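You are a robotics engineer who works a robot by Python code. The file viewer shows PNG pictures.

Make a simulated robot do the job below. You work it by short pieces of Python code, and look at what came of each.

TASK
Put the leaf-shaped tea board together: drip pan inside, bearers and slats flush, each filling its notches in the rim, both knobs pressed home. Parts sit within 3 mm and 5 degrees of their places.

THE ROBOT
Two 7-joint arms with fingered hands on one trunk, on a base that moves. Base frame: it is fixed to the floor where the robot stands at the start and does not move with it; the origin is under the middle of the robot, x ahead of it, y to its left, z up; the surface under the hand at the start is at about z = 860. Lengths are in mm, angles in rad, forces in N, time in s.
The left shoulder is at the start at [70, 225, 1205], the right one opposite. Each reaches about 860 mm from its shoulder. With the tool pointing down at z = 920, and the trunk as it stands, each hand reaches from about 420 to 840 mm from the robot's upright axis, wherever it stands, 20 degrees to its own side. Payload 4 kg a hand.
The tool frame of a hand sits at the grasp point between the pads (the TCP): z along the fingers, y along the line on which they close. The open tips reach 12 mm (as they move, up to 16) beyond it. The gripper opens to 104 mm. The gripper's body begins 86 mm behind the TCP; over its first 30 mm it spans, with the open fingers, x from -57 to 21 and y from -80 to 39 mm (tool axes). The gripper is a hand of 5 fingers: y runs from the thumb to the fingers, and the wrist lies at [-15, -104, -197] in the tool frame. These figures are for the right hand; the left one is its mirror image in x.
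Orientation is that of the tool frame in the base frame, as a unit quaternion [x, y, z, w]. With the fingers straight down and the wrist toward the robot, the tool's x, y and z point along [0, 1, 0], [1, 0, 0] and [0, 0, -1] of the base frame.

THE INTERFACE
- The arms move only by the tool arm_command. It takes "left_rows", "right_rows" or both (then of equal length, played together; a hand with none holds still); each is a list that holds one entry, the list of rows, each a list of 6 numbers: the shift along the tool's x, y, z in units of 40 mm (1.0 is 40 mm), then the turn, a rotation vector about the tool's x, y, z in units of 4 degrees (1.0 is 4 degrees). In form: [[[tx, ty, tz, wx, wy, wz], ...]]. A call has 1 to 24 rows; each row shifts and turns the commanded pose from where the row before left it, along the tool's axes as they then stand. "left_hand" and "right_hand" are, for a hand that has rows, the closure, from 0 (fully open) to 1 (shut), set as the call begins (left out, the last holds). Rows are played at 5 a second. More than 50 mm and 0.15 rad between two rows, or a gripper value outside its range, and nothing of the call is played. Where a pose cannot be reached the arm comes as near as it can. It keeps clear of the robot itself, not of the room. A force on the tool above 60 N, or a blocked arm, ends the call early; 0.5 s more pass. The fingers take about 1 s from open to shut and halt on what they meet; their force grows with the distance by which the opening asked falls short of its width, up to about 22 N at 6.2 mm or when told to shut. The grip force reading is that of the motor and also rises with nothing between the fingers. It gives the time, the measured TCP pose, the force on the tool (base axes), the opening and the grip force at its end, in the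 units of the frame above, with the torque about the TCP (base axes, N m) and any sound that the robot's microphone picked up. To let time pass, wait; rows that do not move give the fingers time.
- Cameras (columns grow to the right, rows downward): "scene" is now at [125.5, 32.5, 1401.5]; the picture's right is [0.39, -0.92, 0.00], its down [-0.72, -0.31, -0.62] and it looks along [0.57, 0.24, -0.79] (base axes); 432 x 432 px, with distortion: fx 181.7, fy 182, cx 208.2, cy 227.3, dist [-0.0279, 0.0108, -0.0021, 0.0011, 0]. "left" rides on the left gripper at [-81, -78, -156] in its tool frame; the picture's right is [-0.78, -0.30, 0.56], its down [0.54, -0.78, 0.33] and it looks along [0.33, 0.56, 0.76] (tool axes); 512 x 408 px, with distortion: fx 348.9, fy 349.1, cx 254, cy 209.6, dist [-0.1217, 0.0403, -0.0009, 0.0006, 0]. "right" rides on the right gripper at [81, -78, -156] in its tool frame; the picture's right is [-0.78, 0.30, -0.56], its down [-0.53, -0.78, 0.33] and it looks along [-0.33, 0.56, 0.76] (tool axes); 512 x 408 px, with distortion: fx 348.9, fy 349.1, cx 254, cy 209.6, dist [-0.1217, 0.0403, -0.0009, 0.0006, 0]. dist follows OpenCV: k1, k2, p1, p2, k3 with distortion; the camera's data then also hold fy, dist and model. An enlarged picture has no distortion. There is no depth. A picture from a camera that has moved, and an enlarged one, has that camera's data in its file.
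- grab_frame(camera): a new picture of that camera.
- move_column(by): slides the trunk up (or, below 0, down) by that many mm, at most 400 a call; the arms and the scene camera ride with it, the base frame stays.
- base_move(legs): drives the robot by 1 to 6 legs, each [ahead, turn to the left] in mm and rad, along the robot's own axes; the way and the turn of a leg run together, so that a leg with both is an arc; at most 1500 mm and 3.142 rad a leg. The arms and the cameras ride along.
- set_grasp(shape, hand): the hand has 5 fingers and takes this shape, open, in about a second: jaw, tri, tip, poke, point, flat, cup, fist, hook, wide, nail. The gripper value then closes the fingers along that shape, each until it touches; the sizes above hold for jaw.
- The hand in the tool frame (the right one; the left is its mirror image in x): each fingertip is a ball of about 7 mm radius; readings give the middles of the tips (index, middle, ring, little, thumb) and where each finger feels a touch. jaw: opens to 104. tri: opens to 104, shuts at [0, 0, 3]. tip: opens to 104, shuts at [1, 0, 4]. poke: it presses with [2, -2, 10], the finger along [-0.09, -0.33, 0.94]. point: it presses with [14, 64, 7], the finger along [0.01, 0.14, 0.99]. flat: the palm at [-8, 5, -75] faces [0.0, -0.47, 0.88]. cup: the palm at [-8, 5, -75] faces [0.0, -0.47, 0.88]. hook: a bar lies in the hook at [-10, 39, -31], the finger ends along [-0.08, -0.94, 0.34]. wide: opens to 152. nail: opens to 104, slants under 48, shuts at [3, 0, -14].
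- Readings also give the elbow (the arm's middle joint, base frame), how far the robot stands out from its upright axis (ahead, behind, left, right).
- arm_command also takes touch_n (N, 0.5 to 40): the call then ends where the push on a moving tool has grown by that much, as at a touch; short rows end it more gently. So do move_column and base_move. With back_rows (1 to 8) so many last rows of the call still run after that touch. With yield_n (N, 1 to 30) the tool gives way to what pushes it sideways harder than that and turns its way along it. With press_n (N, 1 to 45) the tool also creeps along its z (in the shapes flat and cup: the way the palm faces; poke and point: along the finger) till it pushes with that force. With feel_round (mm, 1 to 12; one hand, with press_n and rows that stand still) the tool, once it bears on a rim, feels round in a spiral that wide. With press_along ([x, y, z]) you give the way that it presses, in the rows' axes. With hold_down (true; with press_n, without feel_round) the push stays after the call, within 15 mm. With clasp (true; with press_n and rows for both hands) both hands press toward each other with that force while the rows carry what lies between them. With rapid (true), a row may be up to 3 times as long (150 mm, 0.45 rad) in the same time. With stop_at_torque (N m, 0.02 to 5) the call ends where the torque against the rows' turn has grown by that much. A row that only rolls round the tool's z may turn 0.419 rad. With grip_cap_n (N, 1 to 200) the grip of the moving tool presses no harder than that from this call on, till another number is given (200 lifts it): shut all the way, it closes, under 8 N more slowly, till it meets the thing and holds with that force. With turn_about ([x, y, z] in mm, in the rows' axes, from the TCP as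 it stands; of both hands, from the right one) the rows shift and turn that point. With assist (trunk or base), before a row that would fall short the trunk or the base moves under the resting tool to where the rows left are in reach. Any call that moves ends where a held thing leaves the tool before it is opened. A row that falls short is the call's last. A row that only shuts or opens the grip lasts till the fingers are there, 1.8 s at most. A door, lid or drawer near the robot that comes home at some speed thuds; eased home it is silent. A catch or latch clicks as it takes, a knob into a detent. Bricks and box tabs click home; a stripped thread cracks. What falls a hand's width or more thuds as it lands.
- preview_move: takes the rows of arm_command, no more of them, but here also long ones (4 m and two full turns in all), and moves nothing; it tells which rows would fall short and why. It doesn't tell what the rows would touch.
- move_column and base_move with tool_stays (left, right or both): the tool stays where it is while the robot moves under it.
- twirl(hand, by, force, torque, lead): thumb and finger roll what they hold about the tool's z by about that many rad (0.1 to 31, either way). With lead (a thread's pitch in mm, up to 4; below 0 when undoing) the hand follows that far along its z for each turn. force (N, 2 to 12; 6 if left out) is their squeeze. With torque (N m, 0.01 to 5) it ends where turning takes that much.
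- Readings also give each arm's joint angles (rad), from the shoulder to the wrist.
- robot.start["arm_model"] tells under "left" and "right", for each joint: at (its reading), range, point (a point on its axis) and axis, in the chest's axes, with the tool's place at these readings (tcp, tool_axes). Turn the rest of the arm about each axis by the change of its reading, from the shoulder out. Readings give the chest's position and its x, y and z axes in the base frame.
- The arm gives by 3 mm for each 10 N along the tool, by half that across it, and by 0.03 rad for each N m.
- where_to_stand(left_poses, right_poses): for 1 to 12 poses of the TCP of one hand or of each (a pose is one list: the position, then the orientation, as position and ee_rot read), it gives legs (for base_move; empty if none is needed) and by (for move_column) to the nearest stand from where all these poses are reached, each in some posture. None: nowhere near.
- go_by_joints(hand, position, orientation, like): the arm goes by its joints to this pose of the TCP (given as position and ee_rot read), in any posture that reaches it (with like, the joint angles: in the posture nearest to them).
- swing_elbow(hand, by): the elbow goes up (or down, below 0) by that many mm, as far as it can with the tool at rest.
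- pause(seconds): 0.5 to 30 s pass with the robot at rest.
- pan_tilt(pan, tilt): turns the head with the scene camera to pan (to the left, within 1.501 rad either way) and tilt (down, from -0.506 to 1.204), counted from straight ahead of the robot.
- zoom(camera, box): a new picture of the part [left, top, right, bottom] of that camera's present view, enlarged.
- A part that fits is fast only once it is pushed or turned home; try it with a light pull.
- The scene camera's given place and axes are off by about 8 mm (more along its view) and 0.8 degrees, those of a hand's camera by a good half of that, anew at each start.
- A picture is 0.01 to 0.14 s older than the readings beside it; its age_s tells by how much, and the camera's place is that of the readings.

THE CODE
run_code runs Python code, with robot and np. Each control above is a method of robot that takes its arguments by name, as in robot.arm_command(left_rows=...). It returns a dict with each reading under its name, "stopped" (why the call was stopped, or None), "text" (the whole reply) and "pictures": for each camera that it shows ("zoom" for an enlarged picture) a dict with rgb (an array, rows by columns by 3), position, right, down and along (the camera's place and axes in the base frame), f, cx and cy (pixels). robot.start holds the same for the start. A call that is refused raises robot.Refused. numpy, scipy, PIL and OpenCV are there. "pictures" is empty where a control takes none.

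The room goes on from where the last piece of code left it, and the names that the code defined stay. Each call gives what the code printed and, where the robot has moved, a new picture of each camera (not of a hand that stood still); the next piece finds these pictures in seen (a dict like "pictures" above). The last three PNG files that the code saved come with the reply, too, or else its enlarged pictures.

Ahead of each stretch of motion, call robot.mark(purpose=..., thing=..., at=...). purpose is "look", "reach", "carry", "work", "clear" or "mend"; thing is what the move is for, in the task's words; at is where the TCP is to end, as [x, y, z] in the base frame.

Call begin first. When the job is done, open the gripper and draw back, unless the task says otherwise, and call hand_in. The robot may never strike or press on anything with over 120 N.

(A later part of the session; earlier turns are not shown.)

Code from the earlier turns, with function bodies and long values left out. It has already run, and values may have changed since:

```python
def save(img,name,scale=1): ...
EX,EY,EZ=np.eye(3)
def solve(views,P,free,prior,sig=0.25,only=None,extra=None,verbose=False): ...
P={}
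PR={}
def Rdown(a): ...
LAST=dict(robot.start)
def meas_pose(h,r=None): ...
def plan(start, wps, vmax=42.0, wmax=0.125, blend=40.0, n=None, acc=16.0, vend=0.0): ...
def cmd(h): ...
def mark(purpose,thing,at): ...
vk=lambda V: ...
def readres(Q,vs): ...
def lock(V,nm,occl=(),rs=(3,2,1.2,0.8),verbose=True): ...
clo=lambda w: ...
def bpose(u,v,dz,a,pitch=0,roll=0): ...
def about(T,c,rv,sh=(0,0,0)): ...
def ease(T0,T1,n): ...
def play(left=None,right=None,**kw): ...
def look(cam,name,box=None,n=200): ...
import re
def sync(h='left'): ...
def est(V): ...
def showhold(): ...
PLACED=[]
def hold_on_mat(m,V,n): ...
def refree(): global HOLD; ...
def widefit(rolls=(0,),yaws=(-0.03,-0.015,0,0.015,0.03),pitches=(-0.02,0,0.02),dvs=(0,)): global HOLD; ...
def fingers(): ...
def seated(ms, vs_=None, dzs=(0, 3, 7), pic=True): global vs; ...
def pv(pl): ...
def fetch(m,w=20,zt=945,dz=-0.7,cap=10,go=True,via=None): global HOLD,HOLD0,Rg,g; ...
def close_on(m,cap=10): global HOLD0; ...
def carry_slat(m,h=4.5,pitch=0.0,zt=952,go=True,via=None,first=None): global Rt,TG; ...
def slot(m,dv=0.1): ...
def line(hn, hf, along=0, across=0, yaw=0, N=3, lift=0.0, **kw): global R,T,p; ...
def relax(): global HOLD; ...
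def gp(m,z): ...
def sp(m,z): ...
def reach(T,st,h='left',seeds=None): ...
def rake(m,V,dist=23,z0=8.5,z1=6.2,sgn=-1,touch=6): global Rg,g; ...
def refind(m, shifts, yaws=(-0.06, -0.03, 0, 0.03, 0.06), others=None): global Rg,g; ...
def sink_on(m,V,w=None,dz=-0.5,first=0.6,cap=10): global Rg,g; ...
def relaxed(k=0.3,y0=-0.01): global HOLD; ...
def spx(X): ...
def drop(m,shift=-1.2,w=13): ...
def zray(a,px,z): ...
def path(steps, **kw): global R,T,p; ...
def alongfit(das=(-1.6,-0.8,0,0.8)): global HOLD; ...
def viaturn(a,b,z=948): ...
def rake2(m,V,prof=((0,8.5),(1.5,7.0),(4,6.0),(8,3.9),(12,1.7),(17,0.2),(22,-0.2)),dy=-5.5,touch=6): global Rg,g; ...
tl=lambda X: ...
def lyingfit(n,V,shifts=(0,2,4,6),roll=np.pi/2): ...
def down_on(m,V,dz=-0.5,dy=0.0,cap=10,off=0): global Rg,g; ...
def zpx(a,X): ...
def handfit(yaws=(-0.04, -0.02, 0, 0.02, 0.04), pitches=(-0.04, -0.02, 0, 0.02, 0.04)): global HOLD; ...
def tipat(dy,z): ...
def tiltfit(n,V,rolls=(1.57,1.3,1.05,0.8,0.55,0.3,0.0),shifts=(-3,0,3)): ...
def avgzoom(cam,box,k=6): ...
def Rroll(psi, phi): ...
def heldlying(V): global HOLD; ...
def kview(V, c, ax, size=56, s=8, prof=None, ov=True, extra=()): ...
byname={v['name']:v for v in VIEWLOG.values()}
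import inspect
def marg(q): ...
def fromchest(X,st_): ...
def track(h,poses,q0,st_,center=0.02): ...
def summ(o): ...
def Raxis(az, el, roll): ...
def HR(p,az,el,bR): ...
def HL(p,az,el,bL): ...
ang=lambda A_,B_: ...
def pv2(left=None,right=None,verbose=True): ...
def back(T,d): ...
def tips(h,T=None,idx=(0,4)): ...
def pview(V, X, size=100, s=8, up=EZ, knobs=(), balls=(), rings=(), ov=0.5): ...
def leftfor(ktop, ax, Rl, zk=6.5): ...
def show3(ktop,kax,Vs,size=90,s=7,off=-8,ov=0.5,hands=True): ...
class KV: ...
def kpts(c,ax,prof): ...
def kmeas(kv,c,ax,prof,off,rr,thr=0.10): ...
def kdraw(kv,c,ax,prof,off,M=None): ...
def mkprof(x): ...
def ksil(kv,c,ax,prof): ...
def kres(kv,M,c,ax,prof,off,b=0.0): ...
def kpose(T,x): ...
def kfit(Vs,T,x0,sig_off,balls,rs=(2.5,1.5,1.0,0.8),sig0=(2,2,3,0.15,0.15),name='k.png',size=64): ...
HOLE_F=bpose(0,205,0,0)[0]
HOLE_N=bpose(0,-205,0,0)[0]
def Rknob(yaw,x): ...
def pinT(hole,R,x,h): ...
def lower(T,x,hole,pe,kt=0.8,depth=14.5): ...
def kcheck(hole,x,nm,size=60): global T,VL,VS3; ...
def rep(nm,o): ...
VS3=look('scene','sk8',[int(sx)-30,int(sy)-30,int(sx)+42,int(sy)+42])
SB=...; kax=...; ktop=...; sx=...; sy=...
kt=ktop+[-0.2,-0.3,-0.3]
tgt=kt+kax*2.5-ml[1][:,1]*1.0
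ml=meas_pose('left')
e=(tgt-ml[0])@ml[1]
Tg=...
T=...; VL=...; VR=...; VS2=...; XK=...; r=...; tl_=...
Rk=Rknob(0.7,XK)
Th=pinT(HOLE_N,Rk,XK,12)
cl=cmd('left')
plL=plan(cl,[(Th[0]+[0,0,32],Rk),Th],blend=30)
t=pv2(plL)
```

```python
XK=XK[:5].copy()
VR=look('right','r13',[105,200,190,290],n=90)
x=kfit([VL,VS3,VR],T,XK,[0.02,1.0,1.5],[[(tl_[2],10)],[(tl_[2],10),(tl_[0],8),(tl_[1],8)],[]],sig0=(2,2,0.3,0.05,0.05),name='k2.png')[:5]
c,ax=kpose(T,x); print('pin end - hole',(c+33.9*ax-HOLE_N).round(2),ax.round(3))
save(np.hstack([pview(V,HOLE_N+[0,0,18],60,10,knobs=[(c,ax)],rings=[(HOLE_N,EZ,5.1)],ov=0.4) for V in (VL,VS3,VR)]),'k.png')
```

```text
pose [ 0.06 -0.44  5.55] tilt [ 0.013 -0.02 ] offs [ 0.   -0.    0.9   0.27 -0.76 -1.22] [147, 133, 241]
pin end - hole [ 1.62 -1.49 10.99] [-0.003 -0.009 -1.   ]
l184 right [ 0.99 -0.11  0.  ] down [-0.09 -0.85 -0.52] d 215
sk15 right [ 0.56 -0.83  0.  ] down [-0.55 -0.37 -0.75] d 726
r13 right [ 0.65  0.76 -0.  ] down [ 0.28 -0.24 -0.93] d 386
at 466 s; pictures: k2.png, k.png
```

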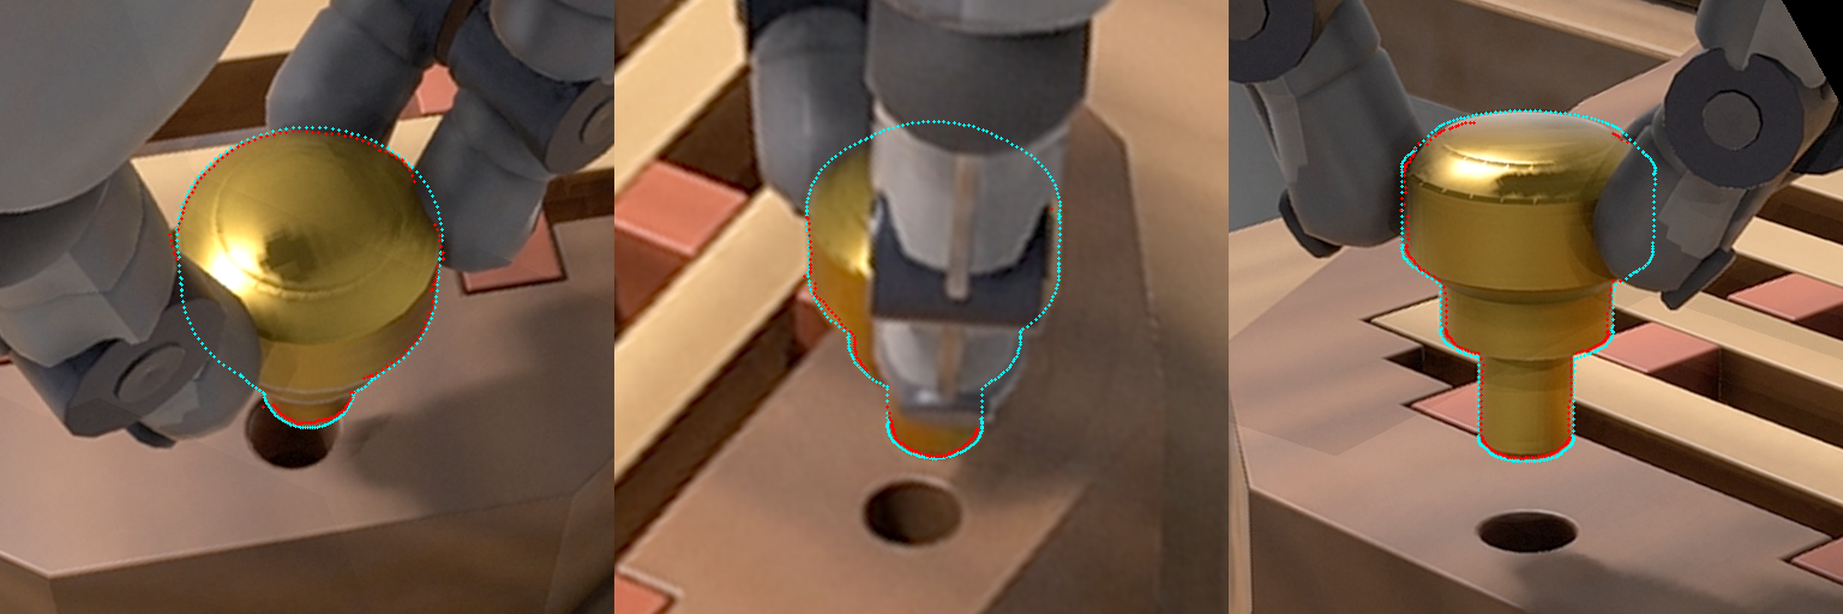

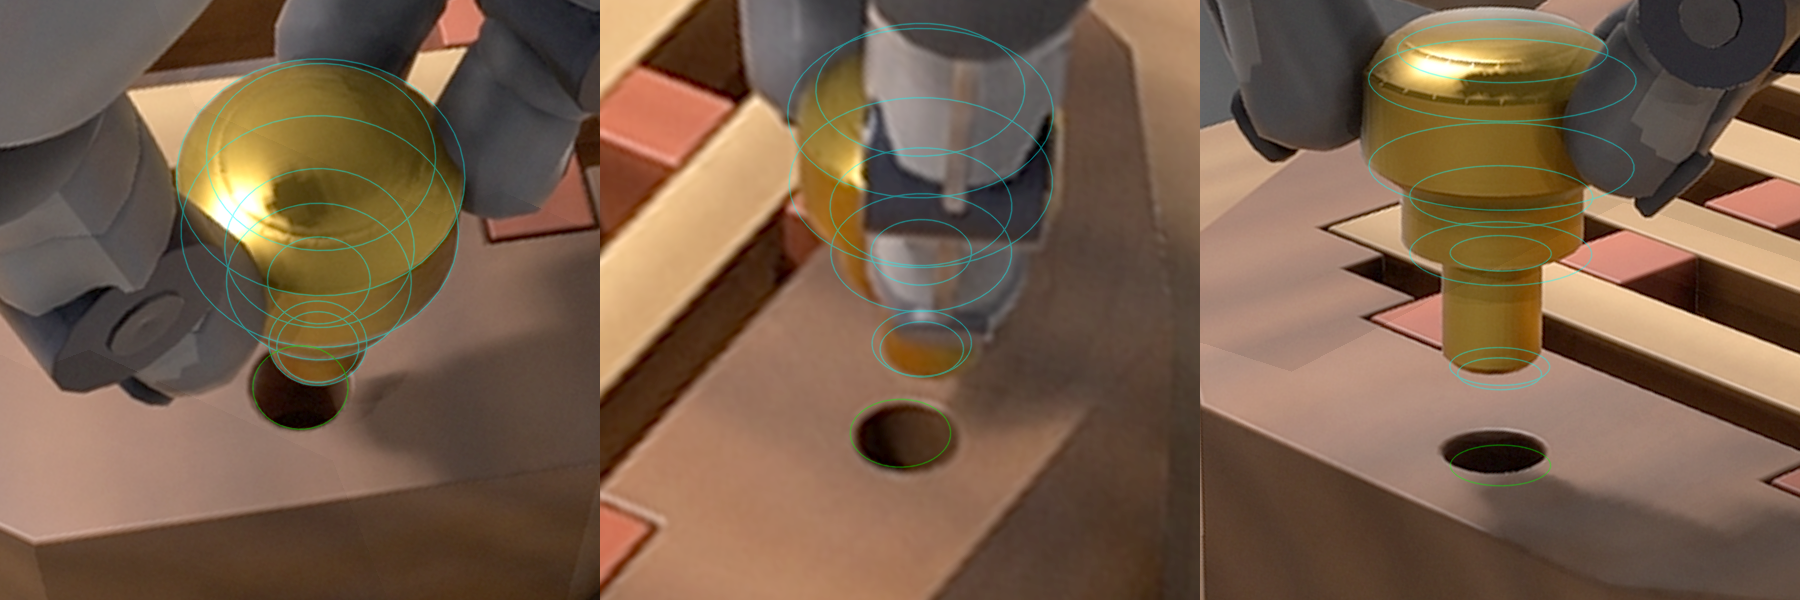

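```python
pe=np.array([1.72,-1.7,11.0]); cl=cmd('left'); print('tool-cmd',(T[0]-cl[0]).round(2))
c,ax=kpose(T,x); Tt=about(T,c+33.9*ax,np.cross(ax,-EZ)*0.8,(-pe[0]*0.9,-pe[1]*0.9,-(pe[2]-3))); C=(cl[0]+Tt[0]-T[0],Tt[1]@T[1].T@cl[1])
mark('work','knob',C[0]-[0,0,16])
r=play(ease(cl,C,3),None)
def kmeasure(nm):
    global VS3,VL,VR,T,x,c,ax
    VS3=look('scene','s'+nm,[int(sx)-36,int(sy)-36,int(sx)+36,int(sy)+36],n=72); VR=look('right','r'+nm,[105,195,190,285],n=90)
    VL=look('left',nm,[150,100,400,400]); lock(VL,['board']+PLACED); T=est(VL); tl_=tips('left',T,(0,1,4))
    x=kfit([VL,VS3,VR],T,x[:5].copy(),[0.02,1.0,1.5],[[(tl_[2],10)],[(tl_[2],10),(tl_[0],8),(tl_[1],8)],[]],sig0=(2,2,0.5,0.05,0.05),name='k.png')[:5]
    c,ax=kpose(T,x); print('pin end - hole',(c+33.9*ax-HOLE_N).round(2),ax.round(3))
kmeasure('l185')
```

```text
tool-cmd [ 1.54 -1.   -1.1 ]
left t 467.2 pos [539.3 411.2 941.6] err [ 2.  -0.2 -0.4] rot err [ 0.0002 -0.0005  0.0017] F [-0.3, 0.4, -0.1] T [0.03, 0.0, 0.03] w 16.3 gf 16.3 stopped None
n 21 med|e| 0.156 inl 0.71
l185 [ 0.0006 -0.0004 -0.0014 -0.5742 -0.0137 -0.0197] [-0.4 -0.6 -0.1  0.2  0.6 -0. ]
pose [ 0.11 -0.56  5.38] tilt [ 0.019 -0.023] offs [ 0.   -0.    1.26  1.34 -0.87 -1.23] [142, 136, 233]
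pin end - hole [-0.14  0.47  3.83] [-0.009  0.001 -1.   ]
at 467 s; pictures: scene, right, left, k.png
```

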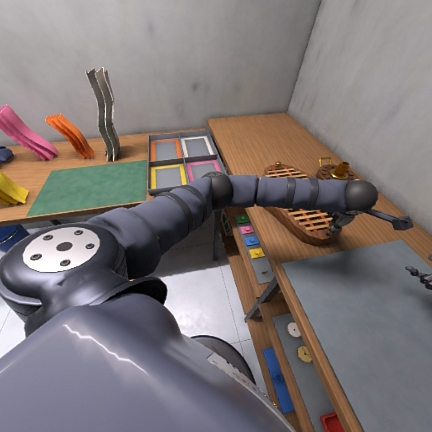

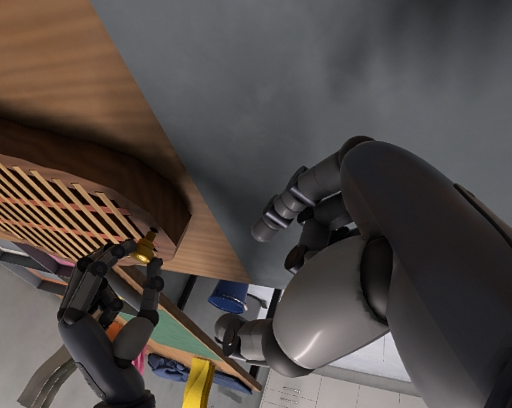

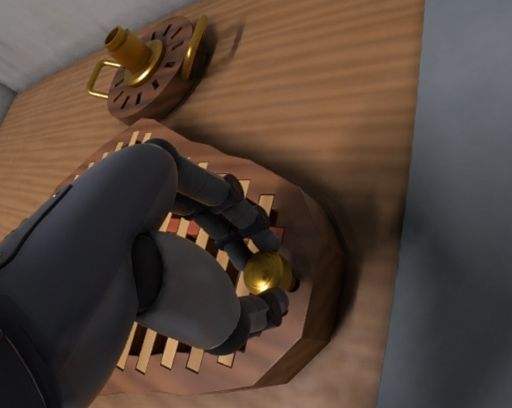

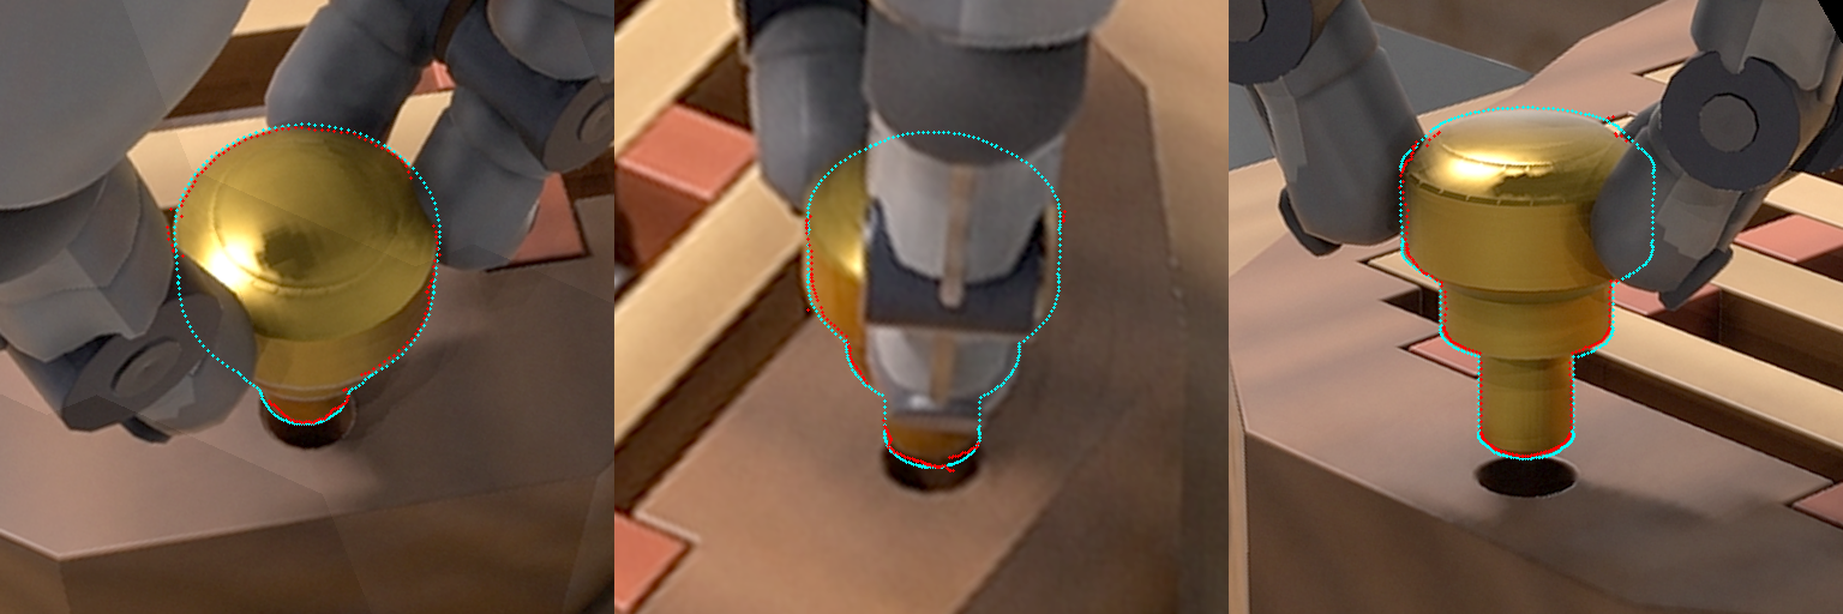

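```python
cl=cmd('left'); z_h=LAST['left_position'][2]-3.7
mark('work','knob',cl[0]-[0,0,17])
r=play([(cl[0]-[0,0,d],cl[1]) for d in (2,4.5,7,9.5,12)],None,lh=1.0,grip_cap_n=200,touch_n=8.0)
dep=z_h-LAST['left_position'][2]; print('depth',dep,r['stopped'])
if r['stopped']: sync()
if dep>3:
    cl=cmd('left'); r=play([cl]*12,None,press_n=22.0); sync()
print('depth',z_h-LAST['left_position'][2]); print(re.findall(r'left_(?:grip|finger|touch|contact|mean).*',LAST['text'])); print(LAST['text'][-60:])
def kcheck2(nm):
    global VS3,VL,VR
    VS3=look('scene','s'+nm,[int(sx)-36,int(sy)-36,int(sx)+36,int(sy)+36],n=72); VR=look('right','r'+nm,[105,195,190,285],n=90)
    VL=look('left',nm,[150,100,400,400]); lock(VL,['board']+PLACED)
    save(np.hstack([pview(V,HOLE_N+[0,0,10],60,10,knobs=k_,ov=0.3) for V,k_ in ((VL,[(HOLE_N+[0,0,21],-EZ)]),(VS3,[]),(VR,[]))]),'k.png')
kcheck2('l186')
```

```text
left t 468.6 pos [538.6 410.4 933.8] err [ 1.3 -1.   3.8] rot err [ 0.0012 -0.0031 -0.0001] F [0.0, -0.2, 5.9] T [-0.04, 0.05, 0.03] w 16.2 gf 22.0 stopped None
depth 4.100000000000023 None
left t 471.1 pos [539.3 411.1 922.8] err [ 2.  -0.3 -7.2] rot err [ 0.0051 -0.0138 -0.    ] F [-2.9, 1.8, 22.1] T [-0.04, 0.09, -0.01] w 16.8 gf 22.2 stopped None
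n 24 rms 0.28 spread [0.4  0.47 0.44]
depth 15.100000000000023
['left_contact_force: [-2.9, 1.8, 22.1]', 'left_mean force: [-1.69, 0.71, 16.7]', 'left_grip_width: 16.8', 'left_gripper_force: 22.2', 'left_fingertips: [[-7.1, 14.3, 4.7], [10.5, 12.8, 2.8], [24.3, -3.9, -66.6], [37.4, -5.1, -71.1], [-0.1, -17.9, 2.1]]', 'left_touch: [[-5.3, 9.7, 3.9], [6.0, 10.4, 4.0], -, -, [0.2, -13.7, 2.0]]']
025, -0.0016, 1.0]]
head pan, tilt: [0.7, 0.904]
heard: snap
n 9 med|e| 0.151 inl 0.67
l186 [-0.0007  0.0005  0.0005 -0.3504  0.487  -0.1432] [ 0.5 -0.6 -0.4  0.3 -0.2  0.5]
l186 right [ 0.99 -0.13  0.  ] down [-0.11 -0.82 -0.56] d 198
sl186 right [ 0.56 -0.83  0.  ] down [-0.55 -0.37 -0.75] d 734
rl186 right [ 0.66  0.75 -0.  ] down [ 0.29 -0.25 -0.92] d 390
at 471 s; pictures: scene, right, left, k.png
```

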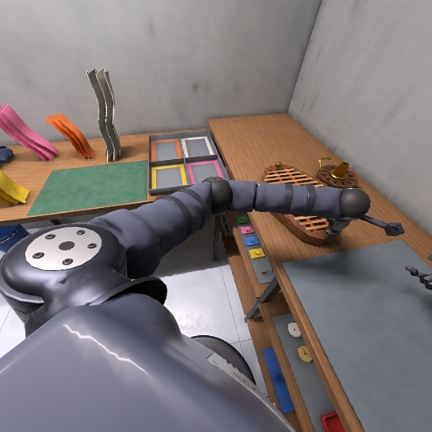

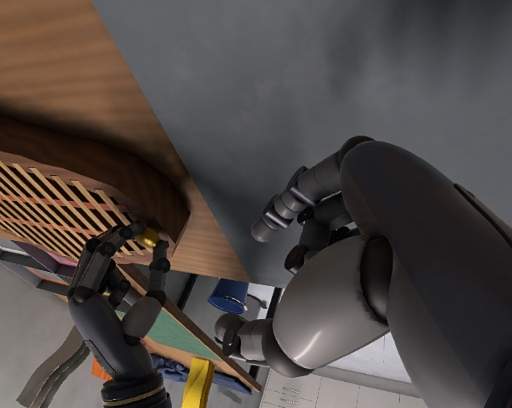

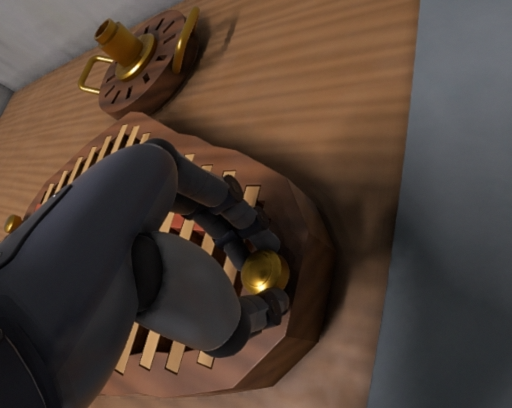

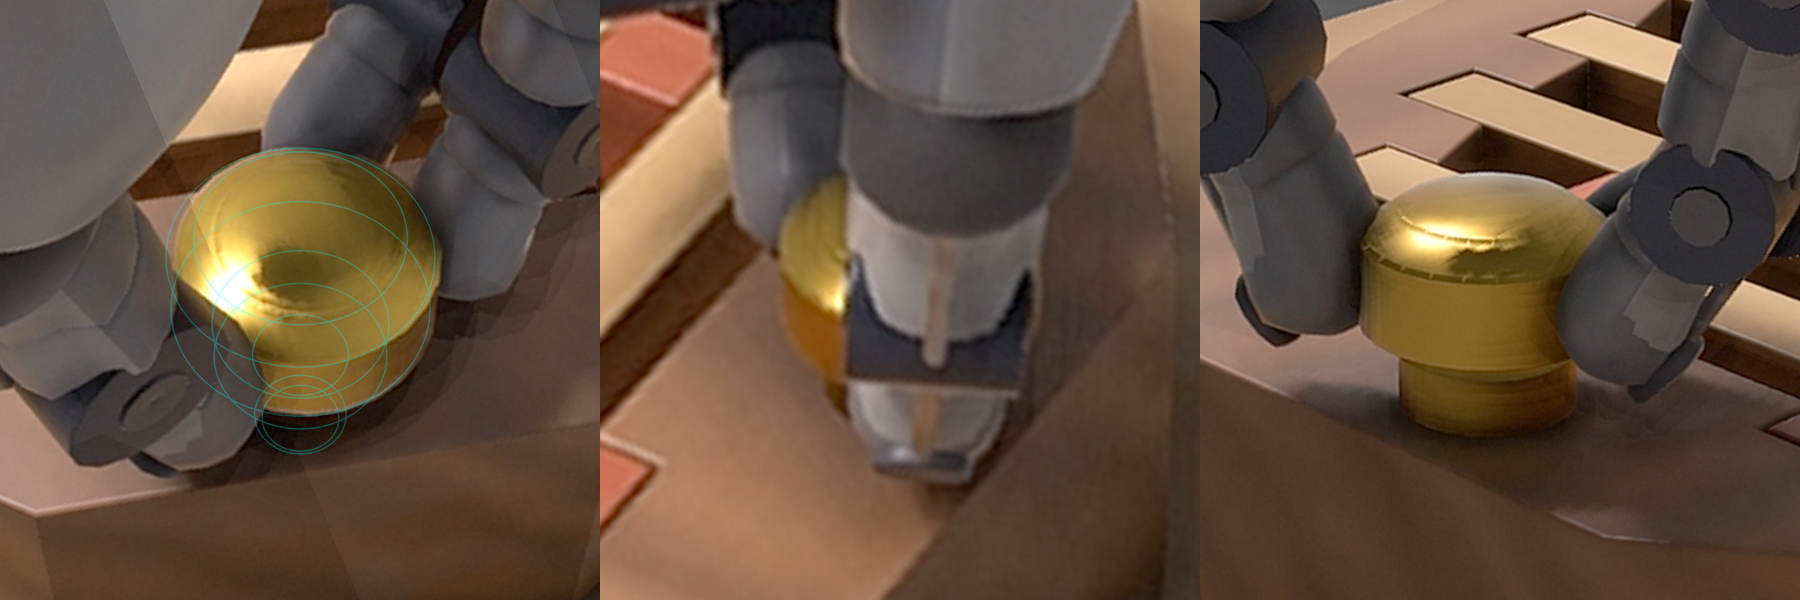

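```python
cl=cmd('left')
mark('work','knob',[539,410.5,925])
r=play([cl]*7,None,press_n=3.0,press_along=[0,0,-1])
print('depth',z_h-LAST['left_position'][2]); print(re.findall(r'left_(?:grip|finger|touch|contact|mean).*',LAST['text'])); print(LAST['text'][-60:])
sync(); print(cmd('left')[0])
kcheck2('l187')
```

```text
left t 472.7 pos [538.4 410.9 927.3] err [-0.2  0.1 19.2] rot err [0.0003 0.0021 0.0005] F [0.6, -2.0, -3.7] T [0.01, 0.0, -0.01] w 16.0 gf 22.1 stopped None
depth 10.600000000000023
['left_contact_force: [0.6, -2.0, -3.7]', 'left_mean force: [-0.11, 0.05, 3.08]', 'left_grip_width: 16.0', 'left_gripper_force: 22.1', 'left_fingertips: [[-7.1, 14.3, 4.7], [8.8, 12.4, 3.1], [24.3, -3.9, -66.6], [37.4, -5.1, -71.1], [-0.1, -17.9, 2.1]]', 'left_touch: [[-5.0, 10.7, 3.7], [7.0, 10.2, 3.8], -, -, [-1.1, -14.3, 3.1]]']
0.0004], [0.0012, 0.0006, 1.0]]
head pan, tilt: [0.7, 0.904]
n 24 rms 0.29 spread [0.33 0.54 0.56]
[538.1461284  410.97346775 930.47794044]
n 13 med|e| 0.417 inl 0.46
l187 [ 0.001   0.0006  0.0007  0.0136 -0.6778 -0.1972] [-0.  -0.1 -0.6  0.1 -0.2  0.5]
l187 right [ 0.99 -0.12  0.  ] down [-0.1  -0.83 -0.54] d 202
sl187 right [ 0.56 -0.83  0.  ] down [-0.56 -0.37 -0.74] d 730
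rl187 right [ 0.65  0.76 -0.  ] down [ 0.29 -0.25 -0.92] d 390
at 473 s; pictures: scene, right, left, k.png
```

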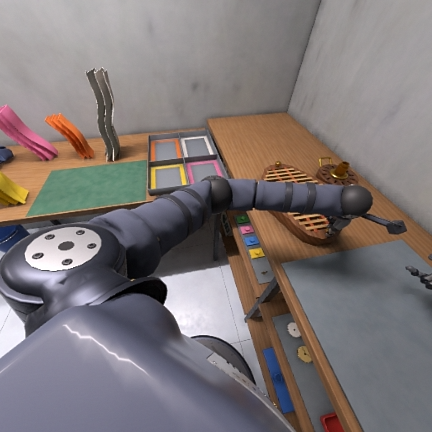

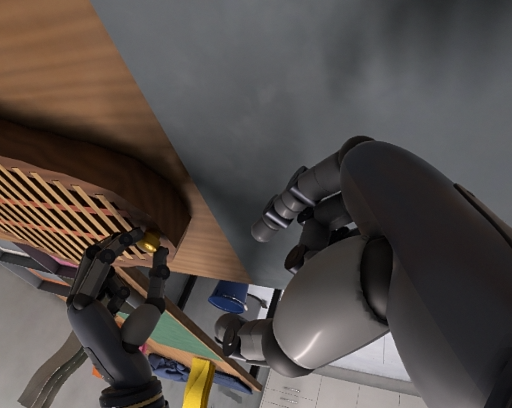

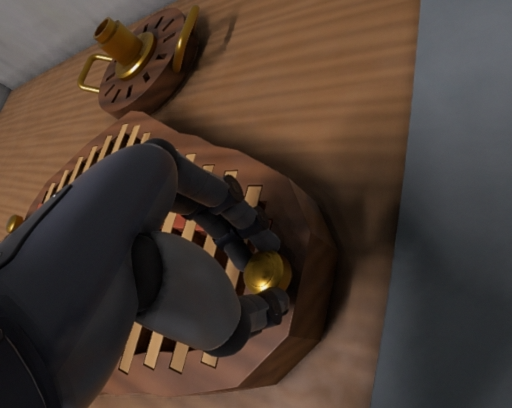

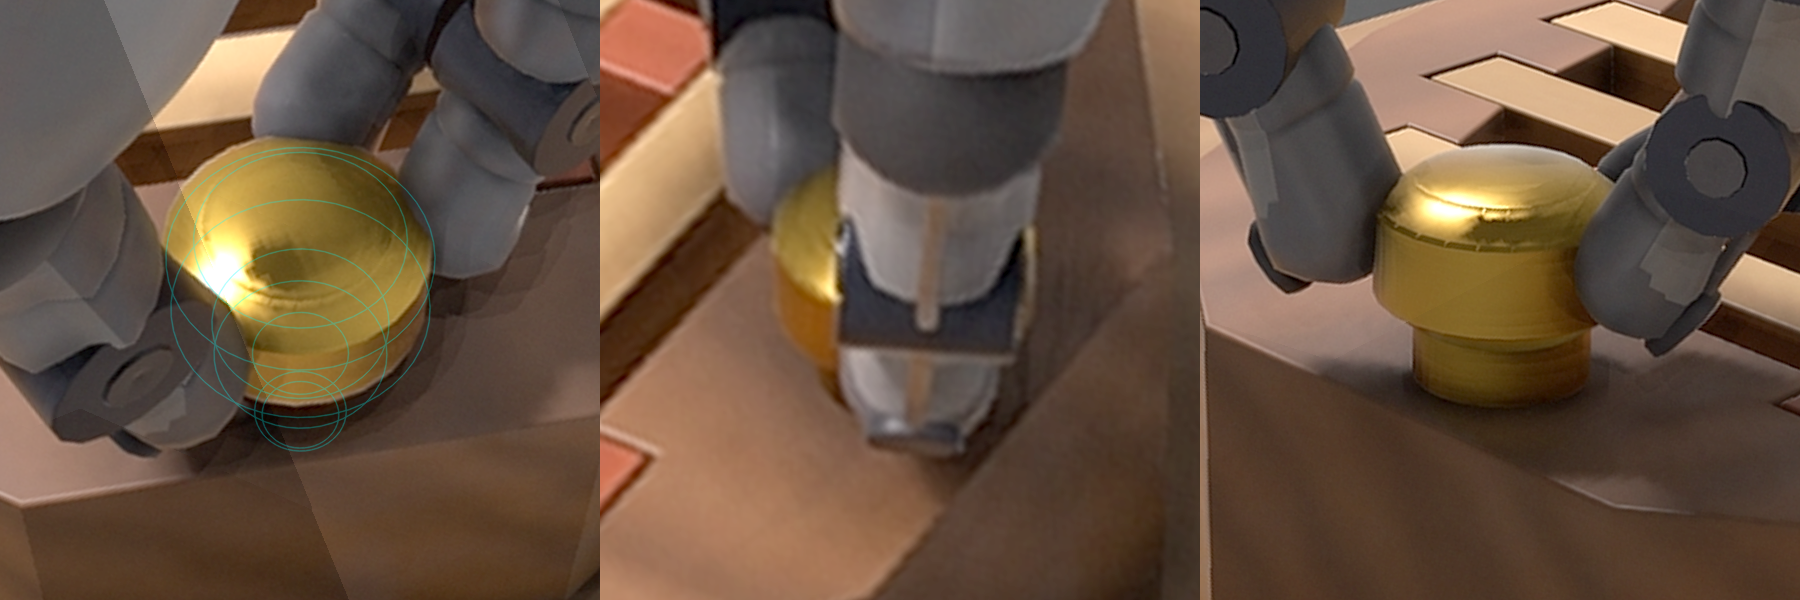

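```python
cl=cmd('left'); Td=(cl[0]-[0,0,5.5],cl[1])
mark('work','knob',Td[0])
r=play(ease(cl,Td,3),None); print(LAST['text'][-60:])
kcheck2('l188')
```

```text
left t 474.2 pos [537.9 411.6 925.7] err [-0.2  0.6  0.7] rot err [ 0.002  -0.0033  0.0007] F [1.7, -0.4, -0.6] T [0.01, -0.06, 0.01] w 15.5 gf 22.0 stopped None
0.0004], [0.0011, 0.0004, 1.0]]
head pan, tilt: [0.7, 0.904]
n 13 med|e| 0.145 inl 0.77
l188 [ 0.0014  0.0007  0.0002 -0.4827  0.1431 -0.4232] [ 0.7 -1.3 -1.3  0.2  0.6  0.9]
l188 right [ 0.99 -0.13  0.  ] down [-0.11 -0.83 -0.55] d 200
sl188 right [ 0.56 -0.83  0.  ] down [-0.56 -0.37 -0.74] d 730
rl188 right [ 0.65  0.76 -0.  ] down [ 0.29 -0.25 -0.92] d 389
at 474 s; pictures: scene, right, k.png
```

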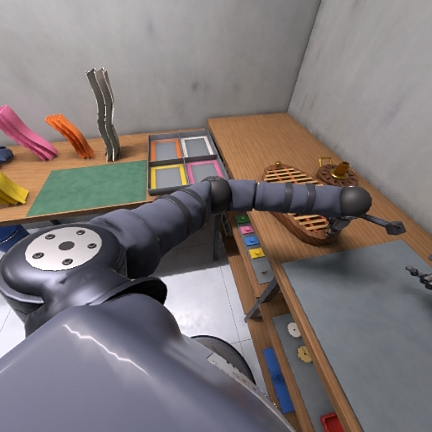

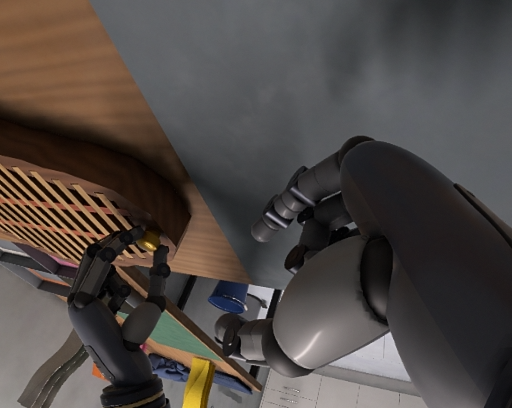

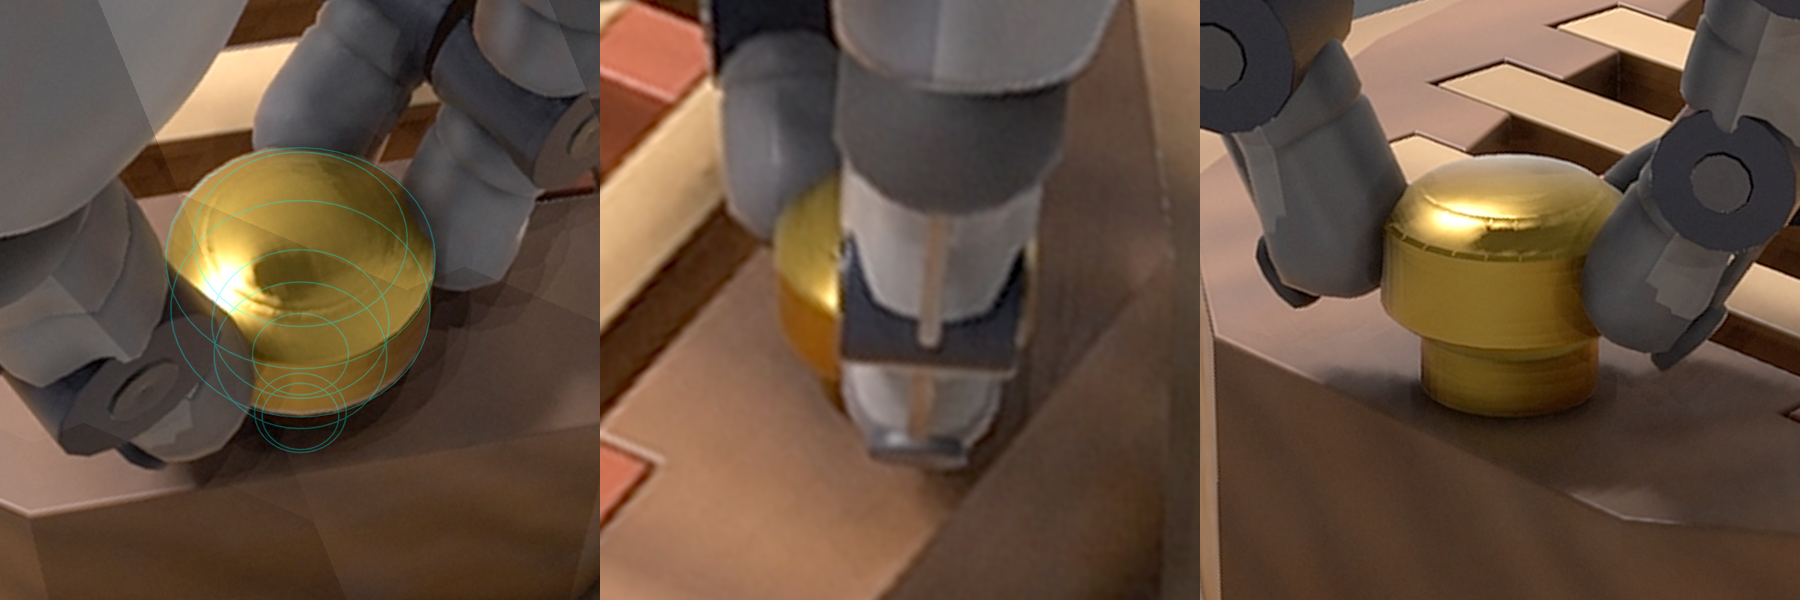

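```python
sync('left'); sync('right'); cl=cmd('left'); cr=cmd('right')
Tf=(np.array([450,280,1060.]),Rdown(1.1))
plL=[cl]*3+plan(cl,[(cl[0]+[0,0,60],cl[1]),Tf],blend=45,vmax=36)
Tb=back(cr,50); Tb=(Tb[0]+[0,0,30],Tb[1]); plR=[cr]*3+ease(cr,Tb,len(plL)-3)
t=pv2(plL,plR); print([tuple(int(v) for v in T[0]) for T in plL])
if 'every row' in t:
    mark('clear','tea board',Tf[0])
    r=play(plL,plR,lh=0.0,rh=0.0); print(LAST['text'][-60:])
```

```text
n 24 rms 0.28 spread [0.34 0.54 0.56]
n 16 rms 0.26 spread [0.29 0.44 0.43]
every row is in reach
left fingertips at the last pose, as now bent (base frame): [[463.0, 289.0, 1056.0], [448.0, 296.0, 1056.0], [426.0, 288.0, 1126.0], [415.0, 292.0, 1131.0], [442.0, 264.0, 1058.0]]
right fingertips at the last pose, as now bent (base frame): [[683.0, 205.0, 990.0], [711.0, 160.0, 1024.0], [704.0, 144.0, 1027.0], [699.0, 131.0, 1028.0], [683.0, 204.0, 1051.0]]
[(538, 410, 925), (538, 410, 925), (538, 410, 925), (538, 410, 934), (538, 410, 957), (532, 402, 985), (517, 380, 1002), (500, 355, 1016), (483, 330, 1031), (466, 304, 1045), (454, 286, 1056), (450, 280, 1060)]
left t 479.2 pos [ 450.4  278.2 1058.4] err [ 0.4 -1.8 -1.6] rot err [-0.0015  0.0024  0.0027] F [-0.4, -0.6, 0.8] T [-0.01, -0.03, 0.02] w 102.0 gf 0.2 stopped None
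right t 479.2 pos [ 686.   202.5 1019.6] err [ 0.7  0.4 -0.3] rot err [-0.0002  0.0022 -0.0024] F [-0.2, 0.9, 0.9] T [0.0, -0.05, -0.02] w 102.1 gf 0.1 stopped None
3, 0.0002], [0.0003, 0.0, 1.0]]
head pan, tilt: [0.7, 0.904]
at 479 s; pictures: scene, right, left
```

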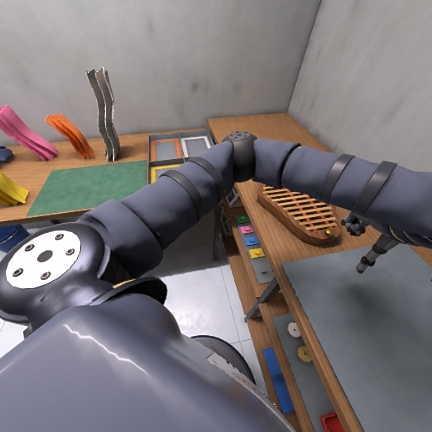

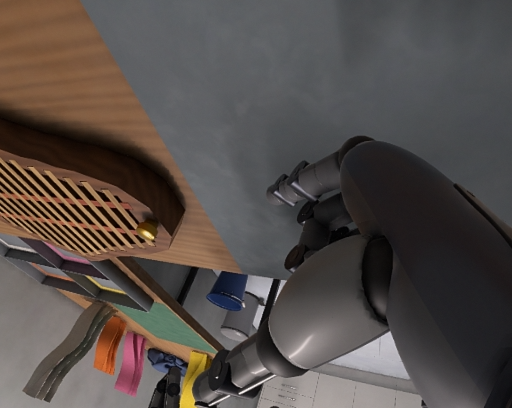

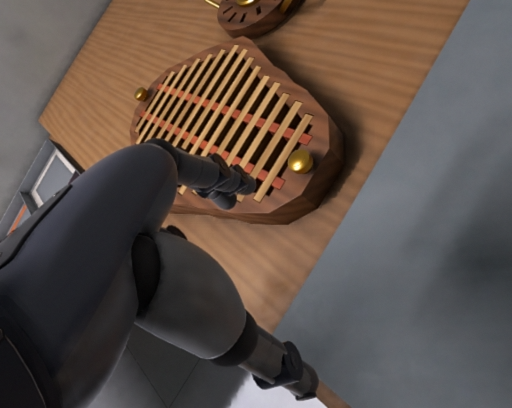

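```python
VL=look('left','l189',[110,20,370,240],n=100); lock(VL,['board']+PLACED); byname['l189']=VL
cen=bpose(0,0,0,0)[0]
big=pview(VL,cen,400,4,ov=0); save(big[300:1300],'final_left.png')
VR=look('right','r14',[0,120,200,280],n=100)
save(pview(VR,bpose(0,-80,0,0)[0],300,5,ov=0)[450:1100],'final_right.png')
save(np.hstack([pview(VL,H_+[0,0,10],50,9,knobs=k_,ov=0.3) for H_ in (HOLE_F,HOLE_N) for k_ in ([],[(H_+[0,0,21],-EZ)])]),'final_knobs.png')
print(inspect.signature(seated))
```

```text
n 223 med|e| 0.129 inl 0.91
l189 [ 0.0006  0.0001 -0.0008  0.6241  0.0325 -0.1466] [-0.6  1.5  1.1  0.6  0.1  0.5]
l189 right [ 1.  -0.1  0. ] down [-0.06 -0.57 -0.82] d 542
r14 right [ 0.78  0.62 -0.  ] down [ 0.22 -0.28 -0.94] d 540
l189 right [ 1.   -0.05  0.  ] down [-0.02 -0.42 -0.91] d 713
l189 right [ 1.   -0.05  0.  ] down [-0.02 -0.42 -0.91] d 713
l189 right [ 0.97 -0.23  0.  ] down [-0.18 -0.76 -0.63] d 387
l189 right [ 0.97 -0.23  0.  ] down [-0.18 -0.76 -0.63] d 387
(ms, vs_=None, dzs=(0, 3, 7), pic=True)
at 479 s; pictures: final_left.png, final_right.png, final_knobs.png
```

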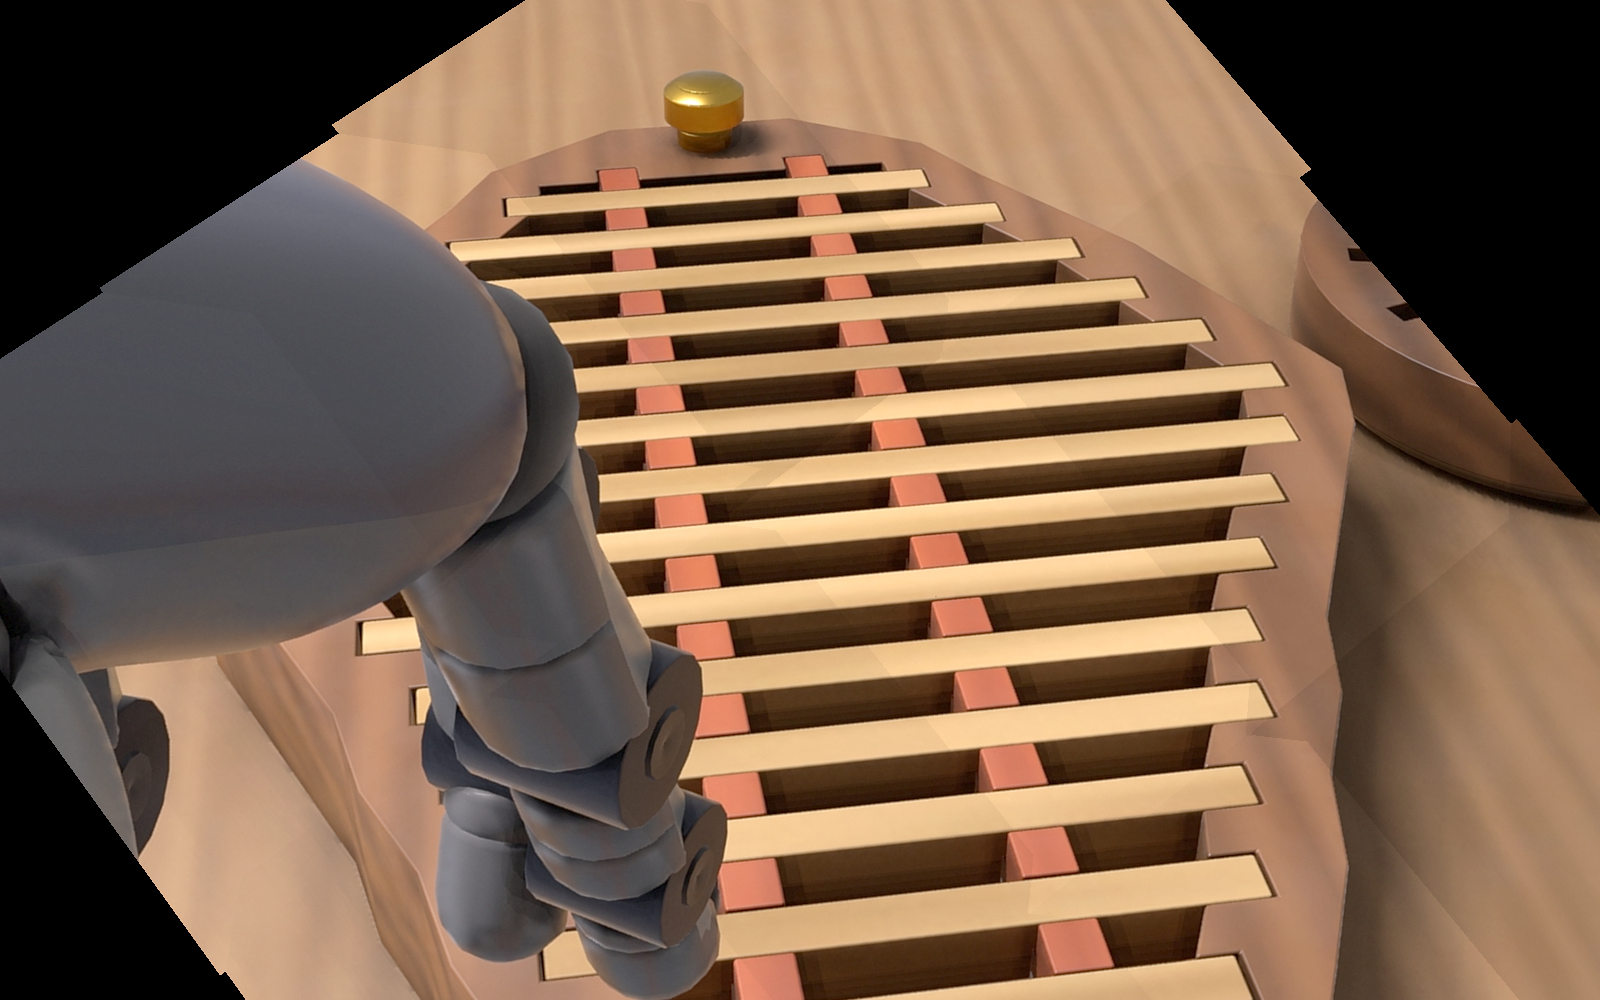

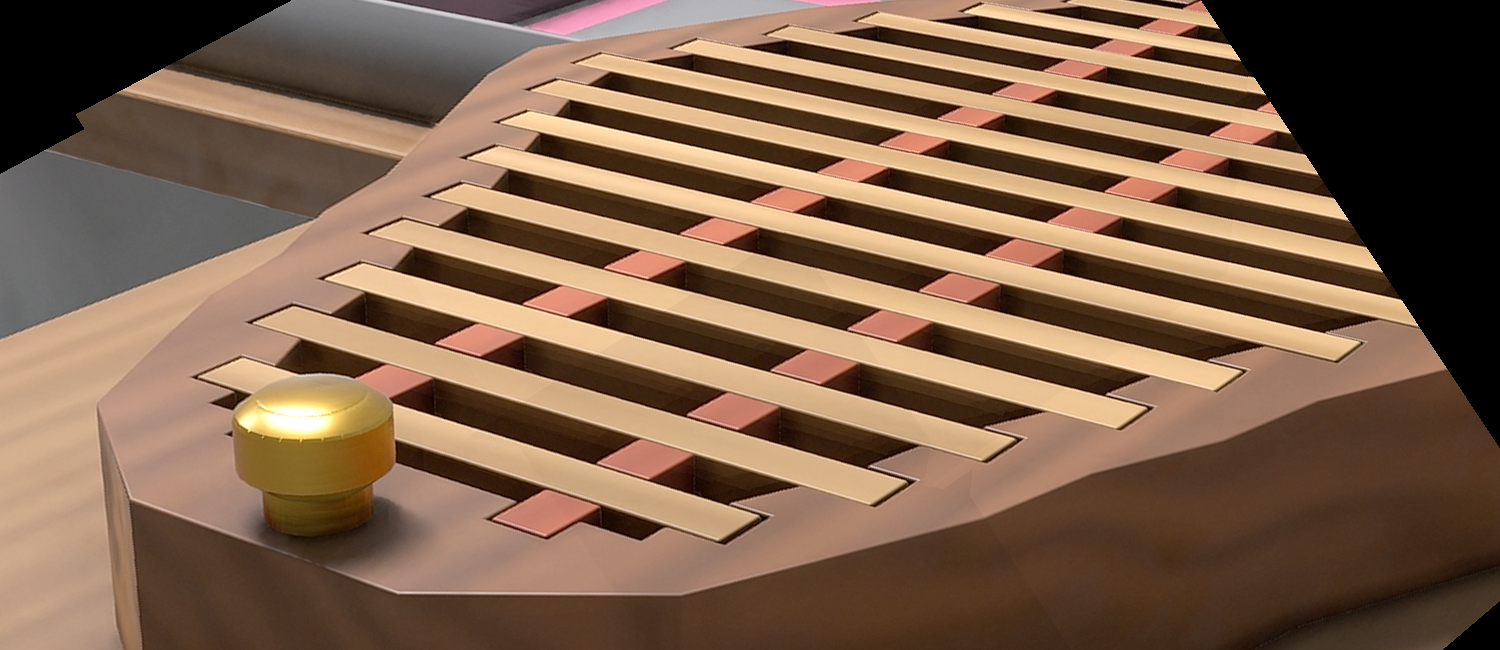

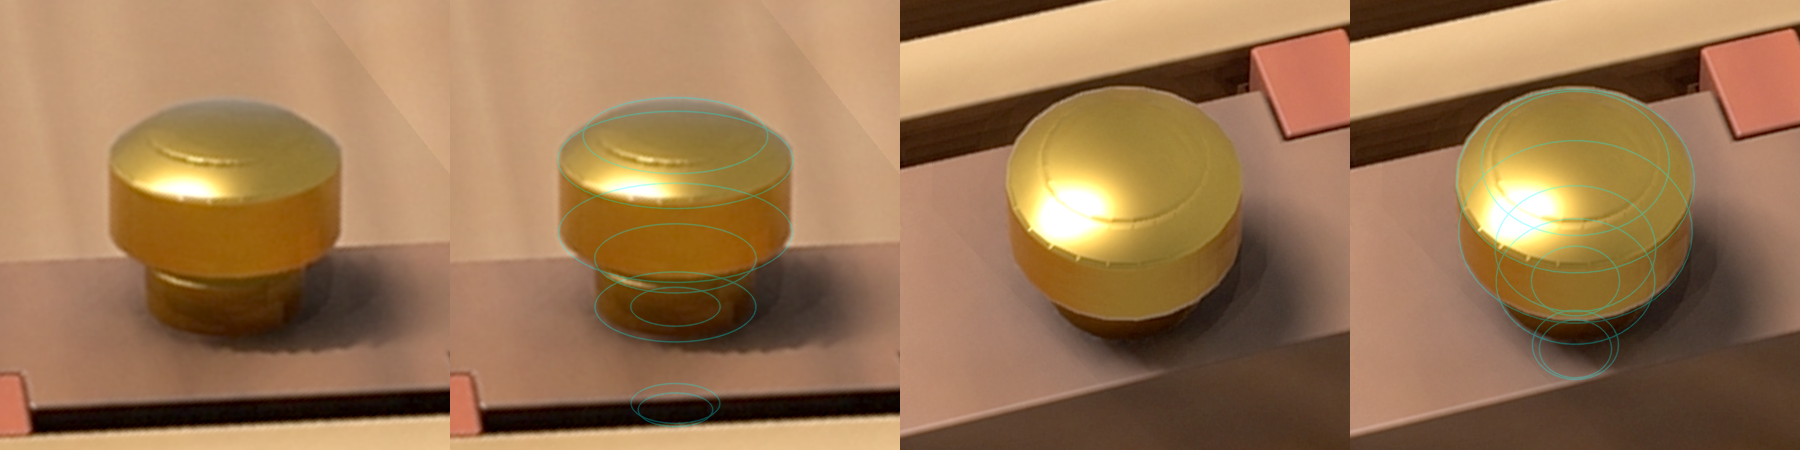

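Request:
hand_in()

```text
Handed in.
```

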